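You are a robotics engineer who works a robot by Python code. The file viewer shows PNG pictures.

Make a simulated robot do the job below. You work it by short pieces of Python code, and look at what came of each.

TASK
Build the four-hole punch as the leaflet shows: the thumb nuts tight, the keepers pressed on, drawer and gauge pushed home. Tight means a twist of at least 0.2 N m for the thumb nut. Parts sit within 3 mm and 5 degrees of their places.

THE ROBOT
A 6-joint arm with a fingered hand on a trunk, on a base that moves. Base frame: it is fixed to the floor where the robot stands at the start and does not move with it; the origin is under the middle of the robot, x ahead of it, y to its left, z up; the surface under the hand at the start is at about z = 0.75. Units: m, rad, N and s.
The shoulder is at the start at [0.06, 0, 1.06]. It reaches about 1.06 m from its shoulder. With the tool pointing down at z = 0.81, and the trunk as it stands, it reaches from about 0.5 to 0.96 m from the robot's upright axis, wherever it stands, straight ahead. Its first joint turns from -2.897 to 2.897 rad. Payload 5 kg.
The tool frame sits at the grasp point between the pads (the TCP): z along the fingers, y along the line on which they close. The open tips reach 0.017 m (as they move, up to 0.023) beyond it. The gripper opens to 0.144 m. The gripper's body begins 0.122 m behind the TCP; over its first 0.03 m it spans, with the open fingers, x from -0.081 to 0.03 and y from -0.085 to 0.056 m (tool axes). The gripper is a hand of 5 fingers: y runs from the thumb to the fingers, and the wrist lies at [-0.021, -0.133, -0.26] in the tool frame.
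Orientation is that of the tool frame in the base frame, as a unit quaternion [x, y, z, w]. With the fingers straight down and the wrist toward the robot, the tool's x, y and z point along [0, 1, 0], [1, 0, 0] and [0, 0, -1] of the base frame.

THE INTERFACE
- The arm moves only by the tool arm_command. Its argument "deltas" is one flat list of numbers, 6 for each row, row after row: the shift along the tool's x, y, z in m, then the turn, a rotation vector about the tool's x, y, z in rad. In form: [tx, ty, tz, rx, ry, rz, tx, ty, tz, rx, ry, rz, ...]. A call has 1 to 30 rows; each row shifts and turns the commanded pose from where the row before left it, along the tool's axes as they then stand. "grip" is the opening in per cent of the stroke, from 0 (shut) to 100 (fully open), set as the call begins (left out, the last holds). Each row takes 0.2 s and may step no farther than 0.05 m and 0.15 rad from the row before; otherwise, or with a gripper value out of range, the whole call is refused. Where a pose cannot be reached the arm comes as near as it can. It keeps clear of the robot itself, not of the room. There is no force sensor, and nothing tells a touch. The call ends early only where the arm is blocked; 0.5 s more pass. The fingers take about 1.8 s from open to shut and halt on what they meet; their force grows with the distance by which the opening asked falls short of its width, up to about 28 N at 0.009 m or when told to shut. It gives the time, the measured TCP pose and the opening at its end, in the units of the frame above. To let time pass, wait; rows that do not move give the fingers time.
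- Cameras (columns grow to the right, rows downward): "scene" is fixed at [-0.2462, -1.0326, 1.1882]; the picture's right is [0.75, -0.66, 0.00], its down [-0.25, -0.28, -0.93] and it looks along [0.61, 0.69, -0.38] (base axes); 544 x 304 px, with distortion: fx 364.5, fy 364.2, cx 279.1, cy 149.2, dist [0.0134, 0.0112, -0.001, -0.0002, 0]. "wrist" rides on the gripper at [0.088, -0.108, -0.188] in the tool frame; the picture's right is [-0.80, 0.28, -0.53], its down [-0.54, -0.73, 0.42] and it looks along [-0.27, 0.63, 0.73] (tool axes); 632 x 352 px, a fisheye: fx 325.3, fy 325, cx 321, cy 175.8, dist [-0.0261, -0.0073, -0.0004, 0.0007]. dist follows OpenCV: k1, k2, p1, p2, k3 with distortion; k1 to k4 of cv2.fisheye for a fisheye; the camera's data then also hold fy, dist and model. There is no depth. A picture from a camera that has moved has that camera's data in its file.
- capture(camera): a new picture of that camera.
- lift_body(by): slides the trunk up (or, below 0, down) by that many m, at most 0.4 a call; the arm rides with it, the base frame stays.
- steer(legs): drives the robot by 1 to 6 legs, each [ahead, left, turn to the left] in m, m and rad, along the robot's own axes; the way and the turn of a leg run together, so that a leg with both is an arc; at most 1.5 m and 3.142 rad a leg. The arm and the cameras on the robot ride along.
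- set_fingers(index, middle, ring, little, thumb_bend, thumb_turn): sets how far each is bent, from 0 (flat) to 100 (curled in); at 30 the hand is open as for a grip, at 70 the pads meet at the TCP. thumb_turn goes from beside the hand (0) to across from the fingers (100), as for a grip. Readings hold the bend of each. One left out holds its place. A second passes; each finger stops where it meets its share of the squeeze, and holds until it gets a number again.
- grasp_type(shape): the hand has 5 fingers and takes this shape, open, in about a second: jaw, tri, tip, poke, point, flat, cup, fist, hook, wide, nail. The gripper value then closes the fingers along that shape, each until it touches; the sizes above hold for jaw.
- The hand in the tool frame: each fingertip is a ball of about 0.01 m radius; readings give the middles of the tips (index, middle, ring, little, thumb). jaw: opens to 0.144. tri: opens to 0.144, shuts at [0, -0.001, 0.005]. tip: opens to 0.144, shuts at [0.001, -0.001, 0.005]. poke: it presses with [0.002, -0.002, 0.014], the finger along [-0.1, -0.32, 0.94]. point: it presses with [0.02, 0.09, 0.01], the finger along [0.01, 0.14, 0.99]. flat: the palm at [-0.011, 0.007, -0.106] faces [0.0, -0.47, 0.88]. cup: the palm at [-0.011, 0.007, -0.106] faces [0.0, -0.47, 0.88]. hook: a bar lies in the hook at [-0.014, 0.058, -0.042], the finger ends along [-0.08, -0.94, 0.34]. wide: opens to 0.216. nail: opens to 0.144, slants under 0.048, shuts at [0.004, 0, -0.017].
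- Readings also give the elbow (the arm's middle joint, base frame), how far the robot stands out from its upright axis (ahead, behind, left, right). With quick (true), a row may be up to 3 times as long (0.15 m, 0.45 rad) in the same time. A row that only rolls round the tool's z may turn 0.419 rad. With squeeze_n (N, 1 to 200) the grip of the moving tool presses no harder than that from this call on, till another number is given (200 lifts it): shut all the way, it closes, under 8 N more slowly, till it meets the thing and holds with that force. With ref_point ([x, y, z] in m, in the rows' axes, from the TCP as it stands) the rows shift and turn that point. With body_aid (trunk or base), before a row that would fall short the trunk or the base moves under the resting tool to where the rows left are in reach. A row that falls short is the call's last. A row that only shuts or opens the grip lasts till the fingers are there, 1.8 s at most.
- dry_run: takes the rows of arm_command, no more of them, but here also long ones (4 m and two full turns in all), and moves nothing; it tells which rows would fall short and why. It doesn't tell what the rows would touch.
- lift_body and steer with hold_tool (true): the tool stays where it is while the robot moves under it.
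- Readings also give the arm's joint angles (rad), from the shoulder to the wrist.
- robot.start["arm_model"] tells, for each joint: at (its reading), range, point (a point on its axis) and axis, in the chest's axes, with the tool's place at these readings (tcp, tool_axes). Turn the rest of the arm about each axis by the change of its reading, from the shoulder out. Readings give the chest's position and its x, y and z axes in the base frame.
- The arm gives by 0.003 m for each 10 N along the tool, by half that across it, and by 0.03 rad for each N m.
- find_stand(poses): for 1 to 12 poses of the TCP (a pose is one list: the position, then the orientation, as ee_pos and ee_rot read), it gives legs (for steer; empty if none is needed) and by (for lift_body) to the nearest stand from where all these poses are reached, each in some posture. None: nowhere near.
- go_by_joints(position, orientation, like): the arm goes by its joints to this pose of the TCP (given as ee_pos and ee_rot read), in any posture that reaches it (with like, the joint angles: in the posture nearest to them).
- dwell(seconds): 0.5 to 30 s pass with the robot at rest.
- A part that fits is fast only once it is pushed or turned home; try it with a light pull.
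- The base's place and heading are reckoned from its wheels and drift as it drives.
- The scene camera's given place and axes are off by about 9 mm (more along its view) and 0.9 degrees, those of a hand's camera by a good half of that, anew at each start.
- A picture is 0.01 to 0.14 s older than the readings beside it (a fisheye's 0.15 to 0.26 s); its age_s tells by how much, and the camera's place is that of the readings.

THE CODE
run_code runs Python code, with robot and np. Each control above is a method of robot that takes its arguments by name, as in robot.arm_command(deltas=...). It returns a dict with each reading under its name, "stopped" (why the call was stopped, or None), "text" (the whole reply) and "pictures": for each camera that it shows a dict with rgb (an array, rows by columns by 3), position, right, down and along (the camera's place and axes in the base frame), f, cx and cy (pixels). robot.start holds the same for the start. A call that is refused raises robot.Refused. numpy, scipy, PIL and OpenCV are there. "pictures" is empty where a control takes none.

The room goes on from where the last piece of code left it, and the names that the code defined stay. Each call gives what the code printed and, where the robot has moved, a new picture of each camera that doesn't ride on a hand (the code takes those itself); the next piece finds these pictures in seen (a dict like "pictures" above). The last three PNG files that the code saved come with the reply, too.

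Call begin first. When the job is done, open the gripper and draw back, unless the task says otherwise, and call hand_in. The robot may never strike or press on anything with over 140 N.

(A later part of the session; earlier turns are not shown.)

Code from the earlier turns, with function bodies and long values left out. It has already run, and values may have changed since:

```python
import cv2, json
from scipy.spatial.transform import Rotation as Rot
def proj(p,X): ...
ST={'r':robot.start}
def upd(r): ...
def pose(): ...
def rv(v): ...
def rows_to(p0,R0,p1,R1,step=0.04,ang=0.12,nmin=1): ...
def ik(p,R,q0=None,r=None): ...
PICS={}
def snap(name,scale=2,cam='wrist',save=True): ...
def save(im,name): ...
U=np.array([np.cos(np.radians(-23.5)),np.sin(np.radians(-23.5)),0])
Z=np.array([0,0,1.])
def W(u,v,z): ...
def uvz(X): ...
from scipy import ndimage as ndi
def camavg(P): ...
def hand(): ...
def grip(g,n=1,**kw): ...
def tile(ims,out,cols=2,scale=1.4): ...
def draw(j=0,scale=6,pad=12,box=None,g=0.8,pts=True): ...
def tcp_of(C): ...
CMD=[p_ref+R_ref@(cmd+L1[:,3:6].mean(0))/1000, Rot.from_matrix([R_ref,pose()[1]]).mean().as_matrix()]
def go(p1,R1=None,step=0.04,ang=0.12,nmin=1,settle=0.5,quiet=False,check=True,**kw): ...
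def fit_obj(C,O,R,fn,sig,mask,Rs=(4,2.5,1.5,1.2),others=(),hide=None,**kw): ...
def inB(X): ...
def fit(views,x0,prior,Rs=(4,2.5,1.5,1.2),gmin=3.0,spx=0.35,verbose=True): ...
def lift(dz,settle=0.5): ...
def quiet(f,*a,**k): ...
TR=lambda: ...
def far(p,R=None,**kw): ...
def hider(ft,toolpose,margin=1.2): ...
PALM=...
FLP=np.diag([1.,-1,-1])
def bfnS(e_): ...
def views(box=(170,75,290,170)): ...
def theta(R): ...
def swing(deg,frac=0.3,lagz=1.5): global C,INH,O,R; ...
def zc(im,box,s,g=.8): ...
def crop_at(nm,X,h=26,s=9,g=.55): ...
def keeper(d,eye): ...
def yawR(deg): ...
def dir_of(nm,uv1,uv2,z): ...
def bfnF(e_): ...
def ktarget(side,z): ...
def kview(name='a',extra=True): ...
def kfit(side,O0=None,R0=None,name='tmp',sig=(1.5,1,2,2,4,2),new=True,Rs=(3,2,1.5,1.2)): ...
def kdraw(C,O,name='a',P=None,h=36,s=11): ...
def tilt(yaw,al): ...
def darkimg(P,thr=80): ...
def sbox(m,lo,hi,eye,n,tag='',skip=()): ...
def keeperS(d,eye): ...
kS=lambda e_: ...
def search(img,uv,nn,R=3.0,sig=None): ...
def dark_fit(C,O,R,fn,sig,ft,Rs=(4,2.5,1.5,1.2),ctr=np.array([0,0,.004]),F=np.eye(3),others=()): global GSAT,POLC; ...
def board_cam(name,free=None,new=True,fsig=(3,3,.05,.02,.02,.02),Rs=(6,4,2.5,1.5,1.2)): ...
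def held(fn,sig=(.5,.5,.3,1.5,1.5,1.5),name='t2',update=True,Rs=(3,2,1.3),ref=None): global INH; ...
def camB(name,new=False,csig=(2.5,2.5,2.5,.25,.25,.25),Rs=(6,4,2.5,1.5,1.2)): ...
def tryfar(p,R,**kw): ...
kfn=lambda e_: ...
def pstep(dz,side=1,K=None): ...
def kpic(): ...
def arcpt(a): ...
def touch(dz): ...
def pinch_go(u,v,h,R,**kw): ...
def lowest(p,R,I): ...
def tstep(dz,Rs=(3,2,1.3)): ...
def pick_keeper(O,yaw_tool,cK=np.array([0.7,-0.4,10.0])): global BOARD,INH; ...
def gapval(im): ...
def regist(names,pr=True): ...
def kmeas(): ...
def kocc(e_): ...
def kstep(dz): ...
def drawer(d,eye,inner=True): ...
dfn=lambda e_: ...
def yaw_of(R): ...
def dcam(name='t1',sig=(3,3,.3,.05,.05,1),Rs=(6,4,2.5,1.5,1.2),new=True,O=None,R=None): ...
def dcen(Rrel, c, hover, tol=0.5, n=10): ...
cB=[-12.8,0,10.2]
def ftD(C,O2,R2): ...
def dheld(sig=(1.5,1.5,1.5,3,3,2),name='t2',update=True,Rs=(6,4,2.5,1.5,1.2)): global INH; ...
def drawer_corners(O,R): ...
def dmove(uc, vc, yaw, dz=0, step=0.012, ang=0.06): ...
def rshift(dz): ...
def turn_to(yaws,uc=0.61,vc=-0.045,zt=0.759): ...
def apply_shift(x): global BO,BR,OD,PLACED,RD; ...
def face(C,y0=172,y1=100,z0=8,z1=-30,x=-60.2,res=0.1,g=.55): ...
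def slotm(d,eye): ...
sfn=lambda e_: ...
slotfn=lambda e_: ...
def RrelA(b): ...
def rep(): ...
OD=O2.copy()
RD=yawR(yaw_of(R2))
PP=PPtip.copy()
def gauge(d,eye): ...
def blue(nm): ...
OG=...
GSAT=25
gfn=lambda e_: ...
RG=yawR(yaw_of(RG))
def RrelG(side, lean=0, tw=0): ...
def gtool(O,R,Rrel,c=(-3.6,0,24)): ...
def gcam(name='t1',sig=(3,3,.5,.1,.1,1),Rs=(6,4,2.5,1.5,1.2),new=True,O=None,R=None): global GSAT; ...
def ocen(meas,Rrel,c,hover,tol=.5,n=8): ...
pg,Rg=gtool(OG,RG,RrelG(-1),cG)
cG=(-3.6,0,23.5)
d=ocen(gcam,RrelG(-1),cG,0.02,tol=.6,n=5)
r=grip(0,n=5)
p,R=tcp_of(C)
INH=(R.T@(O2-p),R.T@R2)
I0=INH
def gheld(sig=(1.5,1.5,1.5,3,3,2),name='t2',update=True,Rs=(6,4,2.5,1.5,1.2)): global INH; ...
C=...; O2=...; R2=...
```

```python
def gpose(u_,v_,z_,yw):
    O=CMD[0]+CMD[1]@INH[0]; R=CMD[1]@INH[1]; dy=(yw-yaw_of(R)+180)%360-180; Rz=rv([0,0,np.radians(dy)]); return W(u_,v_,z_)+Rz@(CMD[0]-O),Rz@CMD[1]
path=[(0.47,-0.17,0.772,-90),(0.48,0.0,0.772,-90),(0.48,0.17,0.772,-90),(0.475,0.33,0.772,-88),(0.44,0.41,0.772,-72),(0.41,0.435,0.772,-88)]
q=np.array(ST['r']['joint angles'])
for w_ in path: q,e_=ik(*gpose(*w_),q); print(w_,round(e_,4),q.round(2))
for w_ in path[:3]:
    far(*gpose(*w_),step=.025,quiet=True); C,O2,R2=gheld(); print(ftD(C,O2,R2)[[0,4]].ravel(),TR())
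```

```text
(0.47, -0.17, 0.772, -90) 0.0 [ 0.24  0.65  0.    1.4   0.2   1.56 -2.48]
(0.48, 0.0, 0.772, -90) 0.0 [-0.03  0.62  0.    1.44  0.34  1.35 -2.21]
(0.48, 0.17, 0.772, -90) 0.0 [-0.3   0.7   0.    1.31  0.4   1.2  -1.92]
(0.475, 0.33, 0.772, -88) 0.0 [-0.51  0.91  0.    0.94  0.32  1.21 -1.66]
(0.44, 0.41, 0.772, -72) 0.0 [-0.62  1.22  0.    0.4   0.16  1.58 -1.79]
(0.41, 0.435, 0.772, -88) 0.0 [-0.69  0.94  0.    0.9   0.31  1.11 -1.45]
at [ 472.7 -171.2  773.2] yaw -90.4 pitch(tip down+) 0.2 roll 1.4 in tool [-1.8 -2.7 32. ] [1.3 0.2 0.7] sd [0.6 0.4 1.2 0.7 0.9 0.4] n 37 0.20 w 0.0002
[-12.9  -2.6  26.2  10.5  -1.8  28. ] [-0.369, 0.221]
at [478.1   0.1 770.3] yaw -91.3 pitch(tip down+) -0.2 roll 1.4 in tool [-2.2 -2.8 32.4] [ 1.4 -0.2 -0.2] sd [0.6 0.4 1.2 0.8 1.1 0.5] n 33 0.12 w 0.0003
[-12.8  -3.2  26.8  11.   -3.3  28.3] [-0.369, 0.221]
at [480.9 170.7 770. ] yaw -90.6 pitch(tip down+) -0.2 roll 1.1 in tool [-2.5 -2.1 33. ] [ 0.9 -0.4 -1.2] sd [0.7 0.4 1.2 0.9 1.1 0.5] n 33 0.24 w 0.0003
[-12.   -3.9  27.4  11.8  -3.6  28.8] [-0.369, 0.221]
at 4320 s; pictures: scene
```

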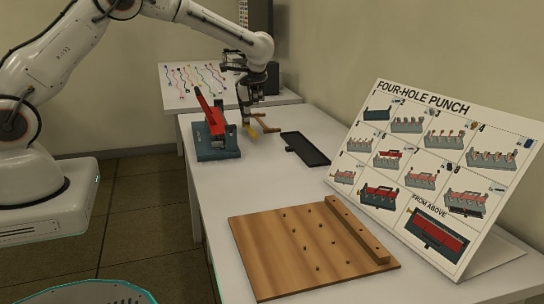

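```python
INH=(I0[0]+np.array([-.001,0,.001]),I0[1]); C,O2,R2=gheld(); print(ftD(C,O2,R2)[[0,4]].ravel())
for w_ in [(0.475,0.33,0.785,-88),(0.435,0.41,0.785,-78),(0.405,0.43,0.785,-90)]:
    far(*gpose(*w_),step=.02,quiet=True); C,O2,R2=gheld(update=False); print(ftD(C,O2,R2)[[0,4]].ravel(),TR())
snap('a1')
```

```text
at [479.9 169.2 772.5] yaw -90.5 pitch(tip down+) -0.2 roll 2.3 in tool [-1.5 -3.7 30.5] [ 2.1 -0.3 -1.1] sd [0.6 0.5 1.2 0.9 1.  0.4] n 35 0.30 w 0.0003
[-13.6  -2.4  24.9  10.2  -2.1  26.3]
go err [-3.4 -0.8 -0.6] [0.   0.32 0.05]
at [472.2 328.1 785.3] yaw -87.5 pitch(tip down+) -0.2 roll 1.6 in tool [-1.1 -3.6 30.4] [ 1.8 -0.1 -0.6] sd [0.6 0.4 1.2 0.7 0.7 0.3] n 36 0.14 w 0.0002
[-13.6  -2.   24.8  10.2  -1.9  26.2] [-0.369, 0.221]
at [433.1 410.4 784.8] yaw -76.9 pitch(tip down+) -0.4 roll 1.4 in tool [-1.2 -3.7 30.4] [ 1.3 -0.6  0.1] sd [0.5 0.4 1.1 0.6 0.8 0.3] n 37 0.13 w 0.0002
[-13.6  -2.2  24.8  10.1  -0.6  27.5] [-0.369, 0.221]
at [405.1 429.3 785.9] yaw -87.6 pitch(tip down+) 1.0 roll 1.5 in tool [-1.1 -3.7 30.1] [1.6 0.8 1.1] sd [0.5 0.4 1.1 0.6 0.8 0.3] n 38 0.14 w 0.0002
[-14.2  -1.7  24.2   9.5  -0.5  27.5] [-0.369, 0.221]
at 4326 s; pictures: scene, a1.png
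```

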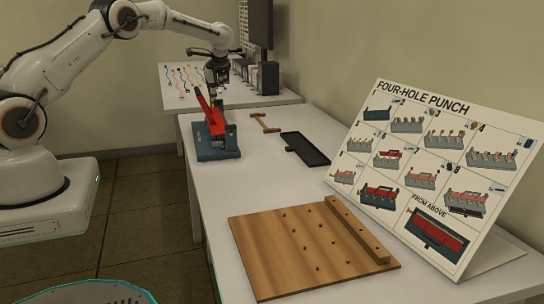

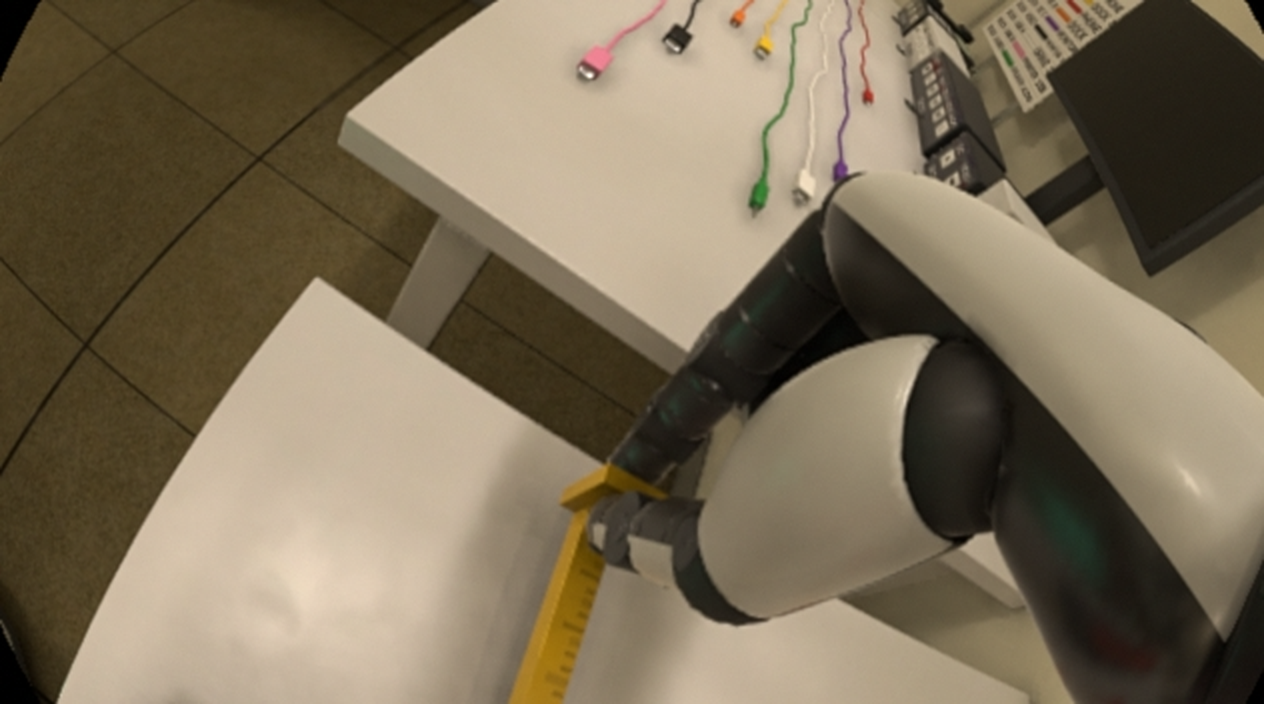

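```python
C,O2,R2=gheld(); go(*gpose(0.396,0.427,0.780,-93.2),step=.01,quiet=True); C,O2,R2=gheld(update=False)
lift(0.7575-O2[2]); C,O2,R2=gheld(update=False)
for k in range(2): lift(-0.002); C,O2,R2=gheld(update=False); print('lag',((pose()[0]-CMD[0])*1000).round(1))
grip(6,n=3,squeeze_n=4); grip(16,n=3); lift(0.03)
OG=O2.copy(); OG[2]=0.7545; RG=yawR(yaw_of(R2)); C,O2,R2=gcam(); print(gcam.x.round(2),uvz(O2)*1000,yaw_of(R2),inB(O2)); OG=O2.copy(); RG=yawR(yaw_of(R2)); snap('a1'); print(TR())
```

```text
at [405.  429.3 786. ] yaw -87.7 pitch(tip down+) 0.7 roll 1.1 in tool [-1.  -3.7 30.1] [1.2 0.5 1. ] sd [0.5 0.4 1.1 0.6 0.7 0.3] n 39 0.14 w 0.0002
at [396.9 426.8 779.9] yaw -93.2 pitch(tip down+) 0.8 roll 1.5 in tool [-0.9 -3.8 29.7] [1.4 0.8 1. ] sd [0.5 0.4 1.1 0.6 0.7 0.3] n 40 0.16 w 0.0002
at [396.8 427.4 757.4] yaw -93.5 pitch(tip down+) 1.5 roll 1.9 in tool [-1.5 -3.5 30.7] [1.8 1.5 0.7] sd [0.5 0.4 1.2 0.7 0.7 0.3] n 39 0.16 w 0.0002
at [395.6 427.4 755.7] yaw -93.3 pitch(tip down+) 1.4 roll 0.4 in tool [-1.  -3.5 30.8] [0.3 1.3 1. ] sd [0.5 0.4 1.2 0.7 0.7 0.3] n 39 0.22 w 0.0002
lag [-0.9  0.8  1. ]
at [397.6 426.7 753.7] yaw -93.7 pitch(tip down+) 1.1 roll 0.6 in tool [-1.1 -3.6 30.6] [0.4 1.  0.6] sd [0.5 0.4 1.2 0.7 0.7 0.3] n 39 0.22 w 0.0002
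lag [ 0.6 -0.6  0.6]
[ 2.27 -2.24 -0.12 -0.01  0.01 -0.53] [395.191 424.539 754.38 ] -94.23977358752279 [ 32.774 311.503 -22.257]
[-0.373, 0.217]
at 4335 s; pictures: scene, a1.png
```

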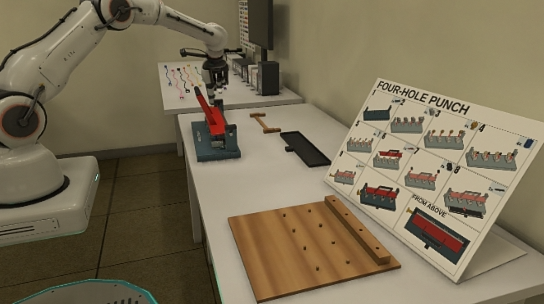

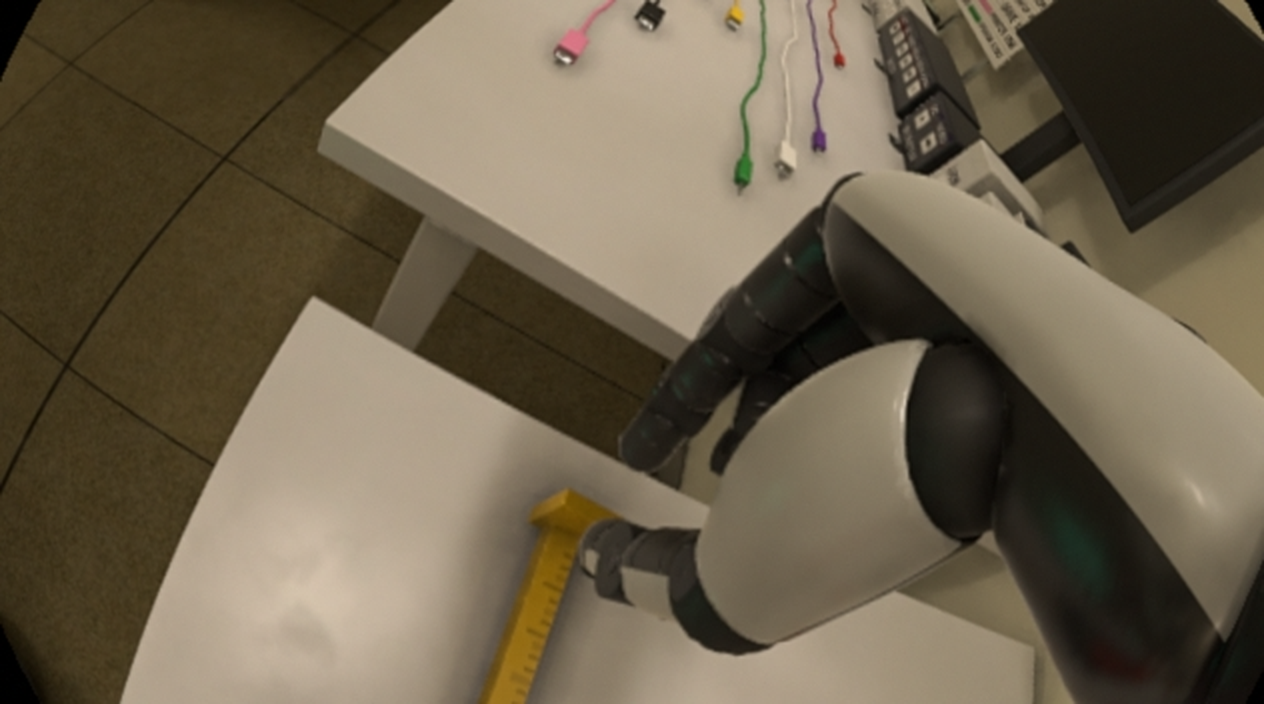

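```python
far(W(0.40,0.41,0.92),CMD[1],quiet=True); far(W(0.42,0.36,1.04),tilt(60,0),quiet=True); far(W(0.53,0.05,1.04),tilt(0,0),quiet=True)
def RB(lean,roll=-1): return FLP@rv([0,np.radians(lean),0])@rv([np.radians(roll),0,0])
def dtool(u_,v_,z_,yw,lean,c=(-12.8,0,9.5)):
    R_=yawR(yw); Rg=R_@RB(lean); return W(u_,v_,z_)+R_@np.array(c)/1000-Rg@PP,Rg
pts=[(0.575,-0.042,-1),(0.485,-0.12,-1),(0.46,-0.21,-1),(0.25,-0.21,-1),(0.195,-0.21,-3),(0.205,-0.03,-3),(0.212,0.123,-3.3),(0.285,0.119,-3.3)]
print(TR())
for lean in (-10,0,10,20):
  for dz in (0.12,0.06,0,-0.06):
    q=np.array([0,.1,0,2.2,-1.1,1.2,1.8]); out=[]
    for u_,v_,yw in pts:
        q,e_=ik(*dtool(u_,v_,0.756,yw,lean),q,rshift(dz)); out.append('%.2f/%.2f/%.2f%s'%(q[3],q[5],q[6],'!' if e_>.001 else ' '))
    print(lean,dz,' '.join(out))
```

```text
go err [-3.6 -1.7  2.3] [-0.1   0.05 -0.25]
go err [4.6 4.1 0.5] [-0.03 -0.16 -0.07]
[-0.373, 0.217]
-10 0.12 0.57/2.00/1.27  1.35/1.54/1.64  1.53/1.37/1.67  2.26/1.09/2.07  2.41/1.05/2.17  2.15/1.29/2.17  1.78/1.55/2.13  1.60/1.64/2.01 
-10 0.06 0.60/2.08/1.19  1.36/1.63/1.55  1.54/1.47/1.57  2.27/1.22/1.91  2.42/1.20/1.98  2.17/1.44/2.05  1.79/1.69/2.04  1.61/1.76/1.92 
-10 0 0.56/2.21/1.06  1.34/1.74/1.44  1.53/1.57/1.47  2.26/1.37/1.74  2.40/1.37/1.79  2.15/1.61/1.93  1.78/1.84/1.94  1.59/1.90/1.82 
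-10 -0.06 0.42/2.42/0.83  1.30/1.87/1.32  1.49/1.69/1.34  2.21/1.53/1.58  2.36/1.55/1.62  2.11/1.79/1.79  1.74/2.01/1.82  1.55/2.06/1.69 
0 0.12 0.97/1.63/1.68  1.55/1.32/1.93  1.72/1.16/1.97  2.40/0.95/2.39  2.54/0.93/2.49  2.26/1.18/2.45  1.88/1.44/2.38  1.72/1.49/2.26 
0 0.06 0.99/1.71/1.60  1.56/1.41/1.83  1.73/1.25/1.85  2.41/1.08/2.18  2.55/1.08/2.24  2.27/1.33/2.31  1.89/1.57/2.28  1.73/1.62/2.17 
0 0 0.97/1.82/1.50  1.54/1.51/1.72  1.71/1.35/1.73  2.39/1.22/1.98  2.53/1.25/2.02  2.26/1.50/2.16  1.88/1.72/2.18  1.71/1.75/2.06 
0 -0.06 0.91/1.94/1.37  1.50/1.63/1.60  1.67/1.47/1.60  2.34/1.38/1.79  2.48/1.43/1.81  2.21/1.69/2.01  1.84/1.89/2.05  1.68/1.91/1.94 
10 0.12 1.22/1.39/2.02  1.71/1.14/2.25  1.88/0.99/2.30  2.52/0.86/2.76  2.57/0.91/2.77! 2.35/1.10/2.75  1.96/1.36/2.64  1.82/1.39/2.52 
10 0.06 1.24/1.46/1.93  1.73/1.22/2.13  1.89/1.07/2.16  2.54/0.96/2.49  2.57/1.05/2.46! 2.37/1.25/2.59  1.97/1.49/2.53  1.83/1.51/2.42 
10 0 1.23/1.56/1.83  1.72/1.32/2.01  1.88/1.16/2.02  2.52/1.10/2.24  2.57/1.21/2.21! 2.36/1.42/2.42  1.96/1.64/2.41  1.82/1.64/2.31 
10 -0.06 1.18/1.66/1.71  1.68/1.43/1.88  1.84/1.27/1.87  2.47/1.26/2.02  2.57/1.36/2.01! 2.31/1.60/2.25  1.93/1.80/2.29  1.79/1.79/2.18 
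20 0.12 1.41/1.21/2.35  1.86/1.02/2.60  2.01/0.89/2.70  2.57/0.87/3.00! 2.57/0.95/3.00! 2.41/1.08/3.00! 2.02/1.32/2.90  1.90/1.33/2.79 
20 0.06 1.43/1.28/2.25  1.88/1.08/2.47  2.03/0.94/2.53  2.57/0.95/2.77! 2.57/1.07/2.72! 2.45/1.20/2.88  2.04/1.44/2.78  1.92/1.44/2.68 
20 0 1.43/1.36/2.14  1.87/1.16/2.32  2.03/1.01/2.35  2.57/1.06/2.48! 2.57/1.21/2.42! 2.44/1.37/2.69  2.03/1.58/2.65  1.91/1.56/2.56 
20 -0.06 1.40/1.45/2.02  1.84/1.26/2.18  2.00/1.10/2.18  2.57/1.18/2.25! 2.57/1.36/2.17! 2.41/1.55/2.50  2.00/1.74/2.52  1.88/1.70/2.42
at 4342 s; pictures: scene
```

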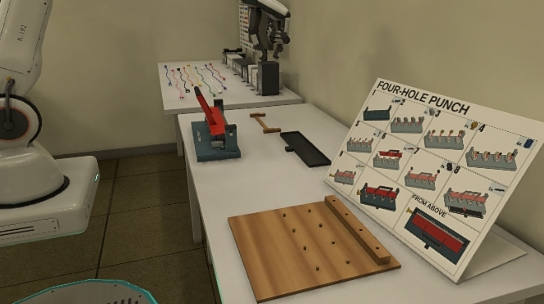

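```python
grip(20,n=3,squeeze_n=10)
Rg=RD@RB(0); far(W(0.55,-0.03,0.98),tilt(-50,0),quiet=True); far(OD+RD@np.array(cB)/1000+Z*0.10-Rg@PP,Rg,quiet=True); far(OD+RD@np.array(cB)/1000+Z*0.04-Rg@PP,Rg,quiet=True)
C,O2,R2=dcam(sig=(5,5,.3,.05,.05,2),Rs=(8,6,4,2.5,1.5,1.2)); print(dcam.x.round(2)); OD=O2.copy(); OD[2]=0.7543; RD=yawR(yaw_of(R2))
d=dcen(RB(0),cB,0.012,tol=.6,n=6); print(TR())
C,O2,R2=dcam(); print(ftD(C,O2,R2)[[0,4]].ravel(),dcam.x.round(2))
```

```text
go err [-1.2  1.2 -3. ] [0.02 0.36 0.16]
[ 0.11  1.14 -0.04  0.02  0.    0.11]
d [  2.74  -0.73 -25.07] [ 0.03 -0.42 -0.06]
d [-1.29  0.23 -1.01] [ 0.02  0.32 -0.06]
d [-0.51 -0.06 -0.32] [ 0.03  0.32 -0.07]
[-0.373, 0.217]
[-11.9 -24.7  22.2 -12.5  25.4  22.6] [ 0.19 -0.32  0.33  0.01 -0.   -0.05]
at 4352 s; pictures: scene
```

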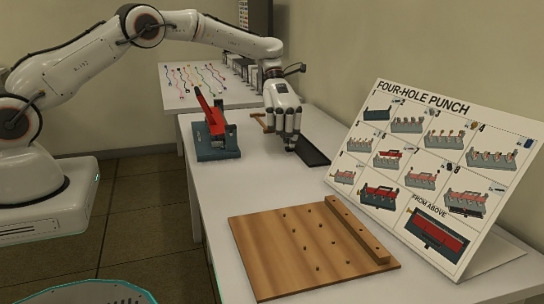

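```python
lift(-0.009); grip(15,n=3,squeeze_n=10)
C,O2,R2=dcam(); f=ftD(C,O2,R2)[[0,4]]; print(f.ravel(),dcam.x.round(2))
lift(-(f[:,2].mean()-8.6)/1000); C,O2,R2=dcam(); print(ftD(C,O2,R2)[[0,4]].ravel(),dcam.x.round(2))
r=grip(0,n=1,squeeze_n=10); r=grip(0,n=5); print(r['gripper_width'])
C,O2,R2=dcam(); print(ftD(C,O2,R2)[[0,4]].ravel(),dcam.x.round(2))
p,R=tcp_of(C); INH=(R.T@(O2-p),R.T@R2); I0=INH
lift(0.004); C,O2,R2=dheld(); print(ftD(C,O2,R2)[[0,4]].ravel())
```

```text
[-11.9 -18.6  12.7 -12.   17.8  14.5] [ 0.07  0.46  0.71 -0.01 -0.01 -0.21]
[-12.2 -20.6   7.7 -14.   20.4   8.7] [ 0.25  1.5   0.36  0.   -0.   -0.19]
0.0153
[-13.1 -18.6   7.7 -13.   18.1   9.7] [ 0.25  1.51  0.33  0.   -0.01 -0.17]
at [577.3 -40.1 757.8] yaw -1.2 pitch(back down+) 1.6 roll(+y up) 0.1 in tool [13.  -1.9 14.1] [0.1 1.7 0.2] sd [0.1 0.2 0.2 0.1 0.3 0. ] n 103 0.09 w 0.0153
[-12.  -19.3   7.4 -12.9  18.    9.7]
at 4360 s; pictures: scene
```

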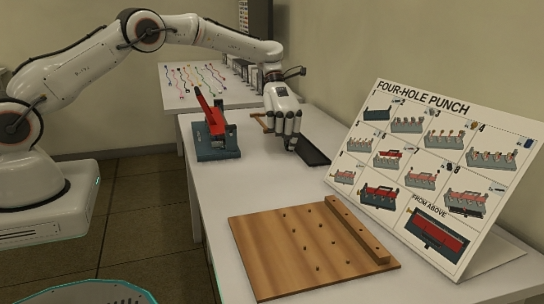

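```python
def slide(path,zt=0.759):
    for uc,vc,yw in path:
        dmove(uc,vc,yw,step=.01); C,O2,R2=dheld(); f=ftD(C,O2,R2)[[0,4]]; print('   ',f.ravel(), np.array(ST['r']['joint angles'])[3:].round(2),TR())
        if f[:,2].max()>12.5 or np.median(np.abs(fit.last[4][0]))>.25: print('grip doubtful'); return False
        if abs(O2[2]-zt)>0.0015: lift(zt-O2[2])
    return True
lift(0.0015)
slide([(0.565,-0.075,-1),(0.52,-0.12,-1),(0.495,-0.17,-1),(0.475,-0.213,-1)]); snap('a1')
```

```text
at [529.2 -73.7 758.2] yaw -0.9 pitch(back down+) 2.3 roll(+y up) 0.2 in tool [12.8 -2.  14.2] [0.1 2.3 0.5] sd [0.1 0.2 0.2 0.1 0.3 0. ] n 102 0.06 w 0.0153
    [-12.6 -19.3   7.7 -12.7  17.9   9.7] [ 1.29 -1.13  1.66  1.62] [-0.364, 0.226]
at [ 485.  -120.4  759.2] yaw -0.8 pitch(back down+) 3.0 roll(+y up) 0.2 in tool [12.8 -1.6 14.3] [0.1 3.  0.5] sd [0.1 0.2 0.2 0.1 0.3 0. ] n 99 0.05 w 0.0157
    [-12.1 -19.1   7.5 -12.9  18.4   9.7] [ 1.54 -1.1   1.53  1.7 ] [-0.364, 0.226]
at [ 459.5 -169.9  757.6] yaw -0.7 pitch(back down+) 1.9 roll(+y up) 0.2 in tool [13.  -1.6 14.1] [0.1 1.9 0.6] sd [0.1 0.2 0.2 0.1 0.3 0. ] n 105 0.06 w 0.0157
    [-12.2 -19.    7.6 -12.8  18.4   9.7] [ 1.69 -1.1   1.42  1.73] [-0.364, 0.226]
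at [ 439.6 -212.7  758.7] yaw -0.6 pitch(back down+) 2.7 roll(+y up) 0.6 in tool [12.9 -2.  14.2] [0.5 2.6 0.7] sd [0.1 0.3 0.2 0.1 0.3 0. ] n 98 0.10 w 0.0157
    [-12.2 -19.4   7.7 -12.8  18.1   9.5] [ 1.78 -1.11  1.34  1.74] [-0.364, 0.226]
at 4371 s; pictures: scene, a1.png
```

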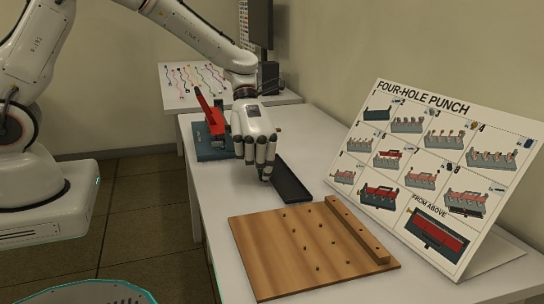

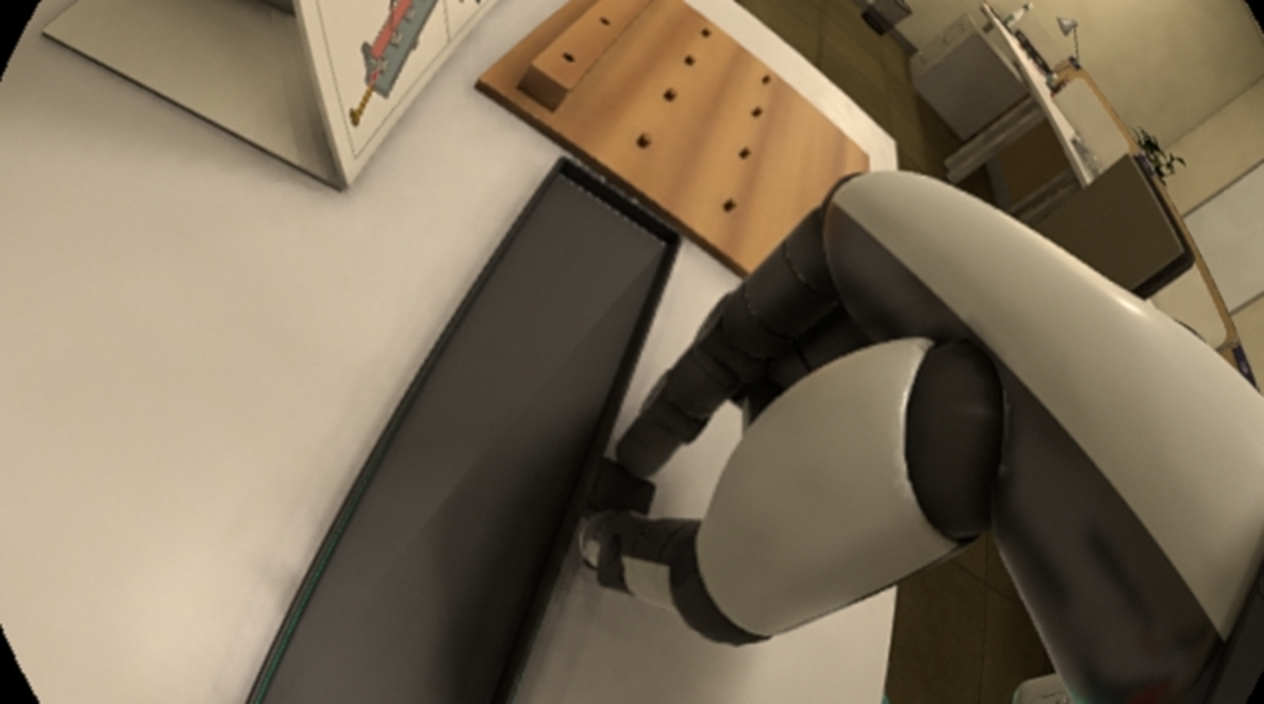

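```python
def edge_u(nm,vs,u0=0.25,z=0.7545):
    C=camavg(PICS[nm]); out=[]
    for v_ in vs:
        us=np.arange(u0-0.015,u0+0.015,0.0002); uv=proj(C,np.array([W(a,v_,z) for a in us])).astype(np.float32); pr=cv2.remap(C['rgb'].astype(np.float32).mean(2),uv[None,:,0],uv[None,:,1],cv2.INTER_CUBIC)[0]
        out.append(round(us[np.argmax(ndi.gaussian_filter1d(pr,3,order=1))]*1000,1))
    return out
print(edge_u('g1',(-0.2,-0.25,-0.3,-0.35,-0.4)),edge_u('g2',(-0.2,-0.25,-0.3,-0.35,-0.4)))
slide([(0.42,-0.212,-1),(0.36,-0.212,-1),(0.31,-0.212,-1)]); snap('a1'); print(edge_u('a1',(-0.1,-0.12,-0.14,-0.16)))
```

```text
[np.float64(249.6), np.float64(249.4), np.float64(248.6), np.float64(248.2), np.float64(247.8)] [np.float64(251.4), np.float64(251.0), np.float64(250.6), np.float64(250.2), np.float64(249.4)]
at [ 384.8 -211.2  758.5] yaw -1.1 pitch(back down+) 2.1 roll(+y up) 0.7 in tool [13.  -1.7 14.1] [0.6 2.1 0.2] sd [0.1 0.2 0.2 0.1 0.3 0. ] n 100 0.13 w 0.0159
    [-12.2 -19.2   7.7 -12.9  19.3   8.6] [ 1.98 -1.11  1.3   1.82] [-0.364, 0.226]
at [ 324.1 -212.1  759.2] yaw -1.0 pitch(back down+) 2.8 roll(+y up) 0.7 in tool [12.9 -1.8 14.3] [0.6 2.9 0.2] sd [0.1 0.2 0.2 0.1 0.3 0. ] n 100 0.12 w 0.0159
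    [-12.1 -19.2   7.7 -12.9  19.3   8.6] [ 2.17 -1.11  1.26  1.88] [-0.364, 0.226]
at [ 275.4 -211.5  758.9] yaw -1.1 pitch(back down+) 3.9 roll(+y up) 0.2 in tool [12.8 -1.8 14. ] [0.1 3.9 0.3] sd [0.1 0.2 0.2 0.1 0.3 0. ] n 95 0.08 w 0.0159
    [-12.2 -19.3   7.1 -12.9  19.2   8.3] [ 2.31 -1.1   1.24  1.92] [-0.364, 0.226]
[np.float64(235.0), np.float64(235.0), np.float64(241.6), np.float64(239.8)]
at 4377 s; pictures: scene, a1.png
```

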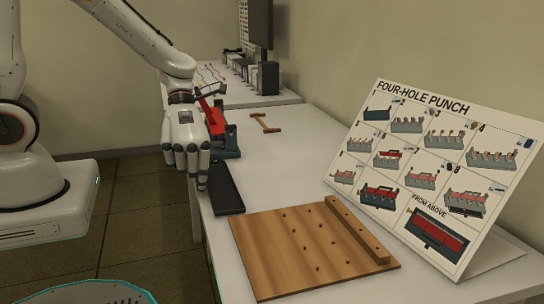

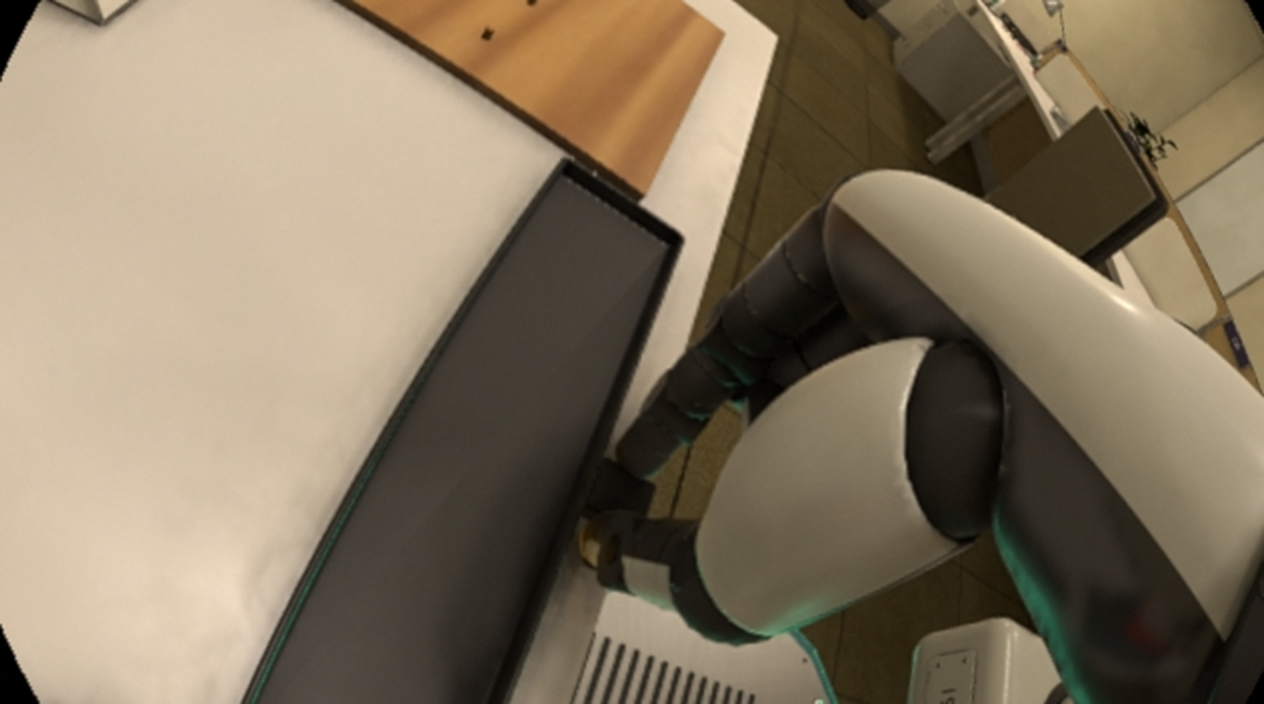

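```python
slide([(0.283,-0.212,-0.7)],zt=0.758); C,O2,R2=dheld(); lift(0.7552-O2[2]); C,O2,R2=dheld(); print(edge_u('t2',(-0.36,-0.40,-0.45)))
pts=[dtool(0.247,-0.212,0.765,-1,0,(-12.8,0,3)),dtool(0.195,-0.212,0.765,-3,0,(-12.8,0,3)),dtool(0.200,-0.03,0.765,-3,0,(-12.8,0,3)),dtool(0.208,0.123,0.765,-3.3,0,(-12.8,0,3)),dtool(0.26,0.12,0.76,-3.3,0,(-12.8,0,3))]
rows=[]; p0,R0=CMD[0],CMD[1]
for p1,R1 in pts: rows+=list(rows_to(p0,R0,p1,R1,.04,.1,1)); p0,R0=p1,R1
print(len(rows), robot.dry_run(deltas=[float(x) for x in np.ravel(rows)])['text'])
```

```text
at [ 247.9 -213.8  758.7] yaw -1.0 pitch(back down+) 1.2 roll(+y up) 0.4 in tool [12.9 -1.  14.5] [ 0.3  1.1 -0.2] sd [0.1 0.3 0.2 0.1 0.3 0. ] n 96 0.10 w 0.0151
    [-11.8 -18.6   8.2 -12.   18.   10.2] [ 2.39 -1.1   1.24  1.93] [-0.364, 0.226]
at [ 247.9 -213.8  758.7] yaw -1.0 pitch(back down+) 1.2 roll(+y up) 0.4 in tool [12.9 -0.9 14.5] [ 0.4  1.  -0.2] sd [0.1 0.3 0.2 0.1 0.3 0. ] n 93 0.10 w 0.0151
at [ 248.2 -216.8  755.1] yaw -1.5 pitch(back down+) -0.2 roll(+y up) 1.2 in tool [13.3  3.3 14.9] [ 1.2 -0.3 -0.7] sd [0.  0.5 0.2 0.1 0.4 0. ] n 107 0.13 w 0.0151
[np.float64(236.6), np.float64(248.2), np.float64(247.8)]
14 every row is in reach
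fingertips at the last pose, as now bent (base frame): [[0.267, -0.007, 0.762], [0.265, 0.019, 0.851], [0.245, 0.033, 0.861], [0.23, 0.041, 0.868], [0.283, 0.026, 0.764]]
at 4379 s; pictures: scene
```

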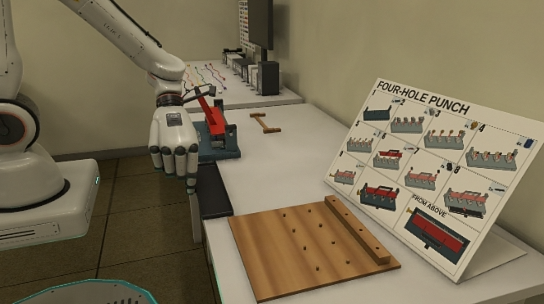

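```python
grip(14,n=3,squeeze_n=4); grip(20,n=3)
OD=W(0.248,-0.213,0.7543); RD=yawR(-1)
C,O2,R2=dcam(sig=(3,3,.3,.05,.05,1),Rs=(3,2.5,1.5,1.2)); print(dcam.x.round(2),uvz(O2)*1000,yaw_of(R2),ftD(C,O2,R2)[[0,4]].ravel()); save(draw(0,3),'a1')
```

```text
[ 0.2  -0.08  0.88  0.03  0.   -0.56] [ 248.2   -213.081  755.184] -1.558544064266852 [-12.9 -24.8   8.5 -12.9  23.7  10.6]
at 4382 s; pictures: scene, a1.png
```

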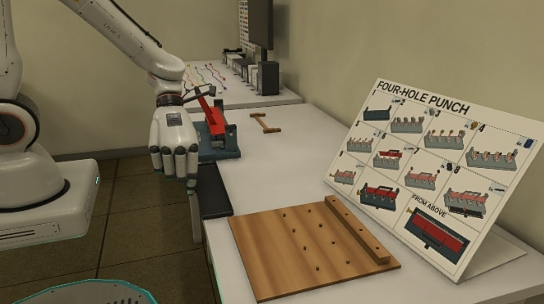

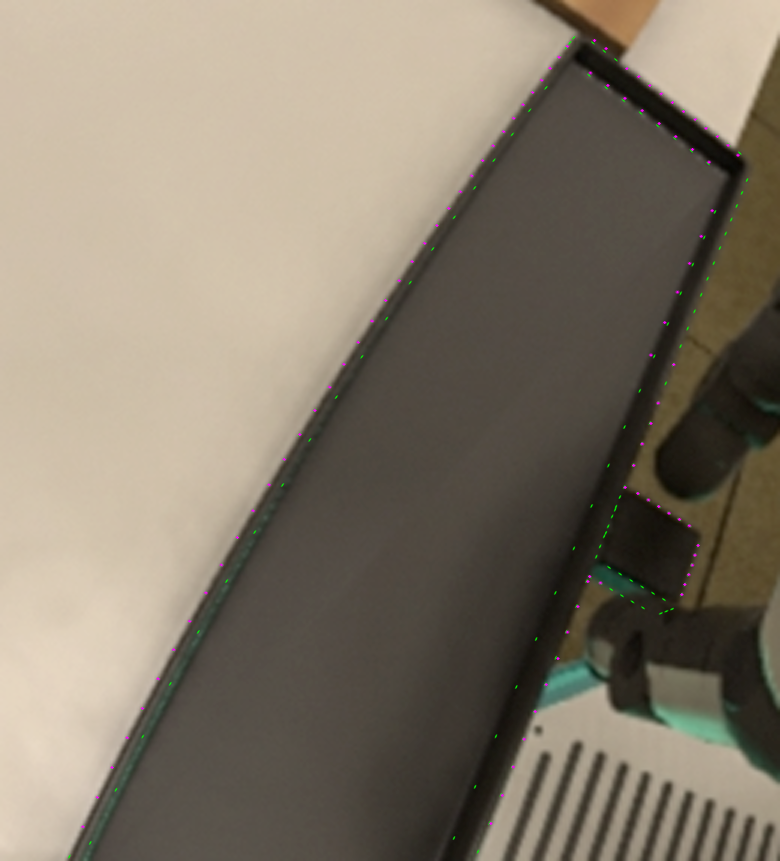

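```python
OD=O2.copy(); OD[2]=0.7548; RD=yawR(yaw_of(R2))
dc=lambda:dcam(sig=(2,2,.3,.05,.05,.5),Rs=(3,2.5,1.5,1.2))
d=ocen(dc,RB(0,-3.5),(-13.6,0.3,4.5),0.005,tol=.5,n=7); grip(16,n=3,squeeze_n=14)
C,O2,R2=dc(); f=ftD(C,O2,R2)[[0,4]]; print(f.ravel(),dcam.x.round(2))
lift(-(f[:,2].mean()-4.3)/1000); C,O2,R2=dc(); print(ftD(C,O2,R2)[[0,4]].ravel(),dcam.x.round(2)); save(draw(0,3),'a1')
```

```text
d [-0.56  0.46 -0.18] [-2.38  1.26 -0.86] 93 0.10
d [0.21 1.19 0.32] [-0.11  0.    0.14] 88 0.08
d [ 0.01 -0.44 -0.73] [-0.13 -0.05  0.14] 102 0.11
[-15.7 -22.3  10.6 -15.5  24.9   9.1] [ 1.03  0.01  0.12  0.03 -0.01  0.97]
[-15.6 -22.9   5.  -14.8  21.8   4.7] [ 0.44  0.46 -0.09 -0.   -0.01  0.94]
at 4388 s; pictures: scene, a1.png
```

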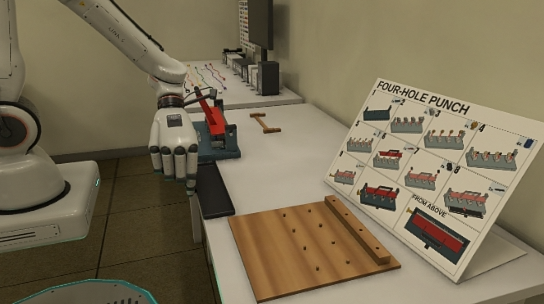

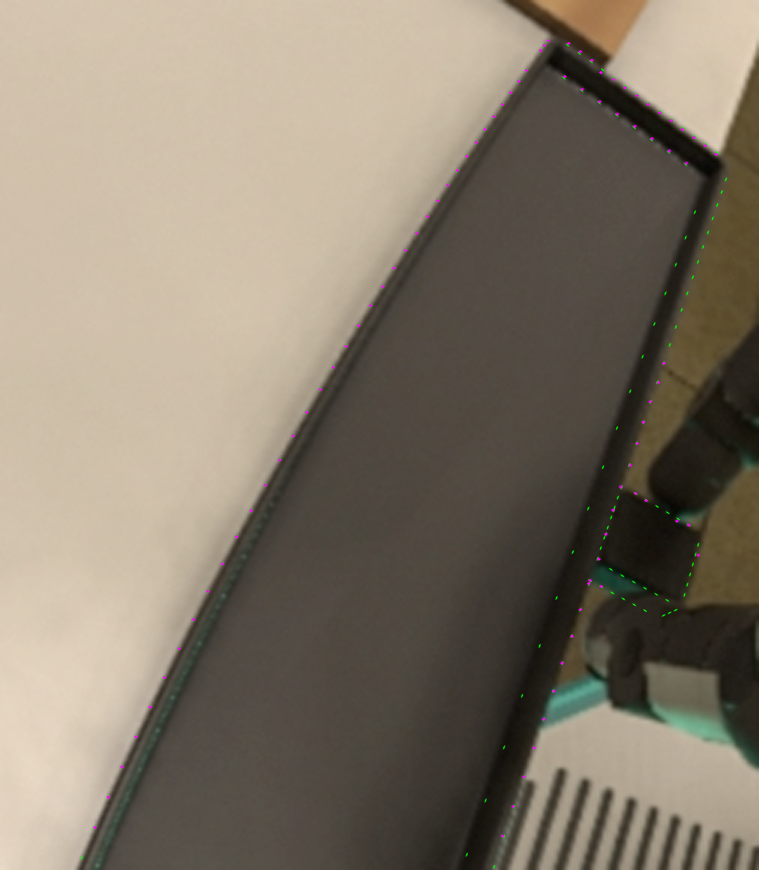

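```python
OD=O2.copy(); OD[2]=0.7548; RD=yawR(yaw_of(R2))
d=ocen(dc,RB(0,-3.5),(-13.2,0.3,4.5),0.0,tol=.7,n=4)
C,O2,R2=dc(); print(ftD(C,O2,R2)[[0,4]].ravel(),dcam.x.round(2))
r=grip(0,n=1,squeeze_n=14); r=grip(0,n=5); print(r['gripper_width'])
C,O2,R2=dc(); print(ftD(C,O2,R2)[[0,4]].ravel(),dcam.x.round(2))
p,R=tcp_of(C); INH=(R.T@(O2-p),R.T@R2); I0=INH
RS=(3,2.5,1.5,1.2)
for k in range(3): lift(0.003); C,O2,R2=dheld(Rs=RS); print(ftD(C,O2,R2)[[0,4]].ravel())
for k in range(5): upd(robot.dwell(seconds=4)); C,O2,R2=dheld(Rs=RS); print(ftD(C,O2,R2)[[0,4]].ravel())
save(draw(0,3),'a1')
```

```text
d [ 1.92 -0.32 -0.35] [-0.18 -0.1   1.14] 90 0.08
d [-0.73 -0.75  0.09] [ 0.01  0.18 -0.13] 92 0.10
d [ 0.53 -0.17  0.21] [ 0.05  0.11 -0.14] 98 0.12
[-13.8 -22.6   4.6 -14.   22.2   4.1] [ 1.27  1.18 -0.15  0.04 -0.    0.08]
0.0159
[-13.7 -19.1   3.4 -14.9  17.9   3.3] [ 1.58  1.58  0.08 -0.02 -0.01  0.85]
at [ 249.6 -211.7  757.3] yaw 0.4 pitch(back down+) -0.5 roll(+y up) 0.5 in tool [14.4 -0.8 10.2] [ 0.5 -0.5  0.2] sd [0.  0.3 0.2 0.1 0.3 0. ] n 106 0.14 w 0.0159
[-13.7 -18.3   5.1 -14.8  18.7   4.7]
at [ 249.  -215.3  759.9] yaw 0.5 pitch(back down+) 1.5 roll(+y up) 1.2 in tool [14.2  1.5 11. ] [1.2 1.4 0.2] sd [0.1 0.4 0.2 0.1 0.3 0. ] n 105 0.13 w 0.0159
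[-13.7 -15.9   5.5 -14.7  21.1   4.6]
at [ 248.9 -218.   761.4] yaw 0.4 pitch(back down+) 2.9 roll(+y up) 1.9 in tool [14.   4.3 12.2] [1.9 2.9 0.2] sd [0.1 0.3 0.2 0.1 0.3 0. ] n 105 0.11 w 0.0159
[-13.6 -12.9   6.2 -14.6  24.    4.9]
at [ 248.6 -218.8  760.1] yaw -0.5 pitch(back down+) 3.9 roll(+y up) 1.0 in tool [13.7  5.  13.4] [ 1.   4.  -0.7] sd [0.1 0.3 0.2 0.1 0.4 0. ] n 102 0.41 w 0.0153
[-13.3 -12.4   7.  -13.6  24.2   7.2]
at [ 249.  -219.4  760.8] yaw -0.7 pitch(back down+) 2.8 roll(+y up) 1.7 in tool [14.1  5.7 12.8] [ 1.7  2.8 -1. ] sd [0.1 0.5 0.2 0.1 0.3 0. ] n 104 0.10 w 0.0153
[-13.5 -11.8   6.7 -13.9  24.8   6.5]
at [ 248.9 -220.1  760.8] yaw -0.7 pitch(back down+) 3.0 roll(+y up) 1.9 in tool [14.1  6.4 12.8] [ 1.9  3.  -1. ] sd [0.1 0.5 0.2 0.1 0.3 0. ] n 104 0.10 w 0.0153
[-13.5 -11.    6.6 -13.9  25.6   6.3]
at [ 248.3 -220.3  760.6] yaw -0.6 pitch(back down+) 3.5 roll(+y up) 1.7 in tool [13.5  6.6 13. ] [ 1.7  3.5 -0.8] sd [0.  0.4 0.2 0.1 0.3 0. ] n 104 0.12 w 0.0153
[-13.  -10.8   6.7 -14.4  26.1   5.6]
at [ 248.3 -220.4  760.6] yaw -0.6 pitch(back down+) 3.5 roll(+y up) 1.7 in tool [13.5  6.7 13. ] [ 1.7  3.5 -0.8] sd [0.  0.4 0.2 0.1 0.3 0. ] n 104 0.14 w 0.0153
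[-13.  -10.7   6.7 -14.4  26.2   5.6]
at 4416 s; pictures: scene, a1.png
```

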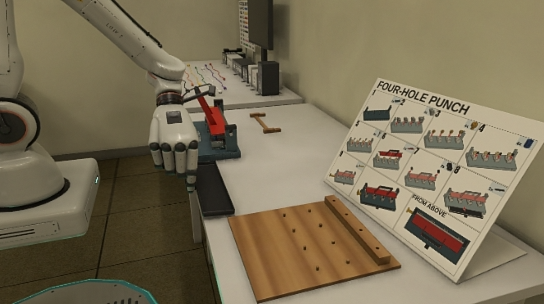

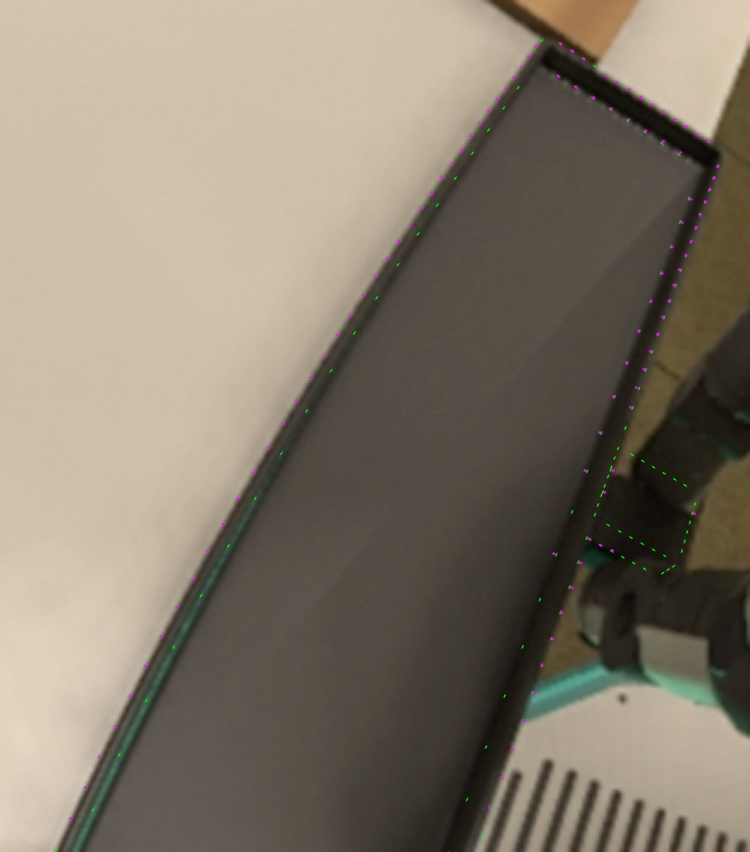

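```python
def dheld(name='t2',new=True,Rs=(4,3,2,1.3),sig=(.7,.35,1.2,2,3,2),pr=True):
    global INH
    P=snap(name,save=False) if new else PICS[name]; C=camavg(P); p,R=tcp_of(C); ft=np.array(P['rd']['fingertips'])[[0,4]].mean(0)
    R0=R@INH[1]; piv=p+R@ft
    def v(x):
        Rr=R0@rv(np.radians(x[3:])); return C,[(piv-Rr@(np.array(CH)+x[:3])/1000,Rr,dfn)],PALM
    v.hide=hider(P['rd']['fingertips'],tcp_of)
    x,sd=quiet(fit,[v],np.zeros(6),lambda x:x/np.array(sig),Rs=Rs); O2,R2,_=v(x)[1][0]; INH=(R.T@(O2-p),R.T@R2)
    if pr: print('at',(uvz(O2)*1000).round(1),'yaw %.1f'%yaw_of(R2),'pitch(back down+) %.1f roll(+y up) %.1f'%(np.degrees(-np.arcsin(R2[2,0])),np.degrees(np.arcsin(R2[2,1]))),'pinch',(CH+x[:3]).round(1),np.degrees(Rot.from_matrix(I0[1].T@INH[1]).as_rotvec()).round(1),'sd',sd.round(1),'n',len(fit.last[4][0]),'%.2f'%np.median(np.abs(fit.last[4][0])),'w',P['rd']['gripper_width'])
    return C,O2,R2
CH=np.array([-13.8,-0.3,4.5]); INH=(I0[0],I0[1]@rv([0,np.radians(3),0]))
C,O2,R2=dheld(); C,O2,R2=dheld(); a=draw(0,3)
for k in range(4): upd(robot.dwell(seconds=4)); C,O2,R2=dheld(); print(ftD(C,O2,R2)[[0,4]].ravel())
tile([a,zc(PICS['t2']['rgb'],(250,190,370,310),7,.5)],'a1',2,1)
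```

```text
at [ 248.7 -212.9  761.9] yaw -0.7 pitch(back down+) 1.9 roll(+y up) 0.4 pinch [-13.7   0.    5.5] [ 0.4  1.9 -0.9] sd [0.  0.2 0.2 0.1 0.4 0. ] n 101 0.17 w 0.0153
at [ 248.8 -212.8  761.7] yaw -0.7 pitch(back down+) 1.1 roll(+y up) 0.5 pinch [-13.8   0.    5.8] [ 0.5  1.2 -0.9] sd [0.  0.3 0.2 0.1 0.5 0. ] n 104 0.21 w 0.0153
at [ 249.1 -212.8  761.7] yaw -0.7 pitch(back down+) -0.8 roll(+y up) 0.5 pinch [-13.9  -0.1   6.3] [ 0.5 -0.7 -0.9] sd [0.  0.3 0.2 0.1 0.4 0. ] n 102 0.20 w 0.0153
[-13.2 -18.5   6.4 -14.6  18.4   6.1]
at [ 249.  -212.7  761.5] yaw -0.7 pitch(back down+) -0.8 roll(+y up) 0.3 pinch [-13.7  -0.1   6.6] [ 0.3 -0.8 -0.9] sd [0.1 0.3 0.3 0.1 0.4 0. ] n 97 0.12 w 0.0153
[-13.  -18.6   6.6 -14.5  18.4   6.5]
at [ 249.  -212.8  761.5] yaw -0.7 pitch(back down+) -0.9 roll(+y up) 0.3 pinch [-13.7  -0.    6.6] [ 0.3 -0.8 -0.9] sd [0.1 0.3 0.3 0.1 0.3 0. ] n 102 0.11 w 0.0153
[-13.  -18.5   6.6 -14.5  18.4   6.5]
at [ 249.2 -212.9  761.7] yaw -1.5 pitch(back down+) 0.2 roll(+y up) 0.2 pinch [-13.7  -0.1   5.4] [ 0.1  0.2 -1.7] sd [0.  0.3 0.2 0.1 0.4 0. ] n 103 0.16 w 0.0149
[-13.1 -18.6   6.1 -14.3  18.4   4.6]
at 4432 s; pictures: scene, a1.png
```

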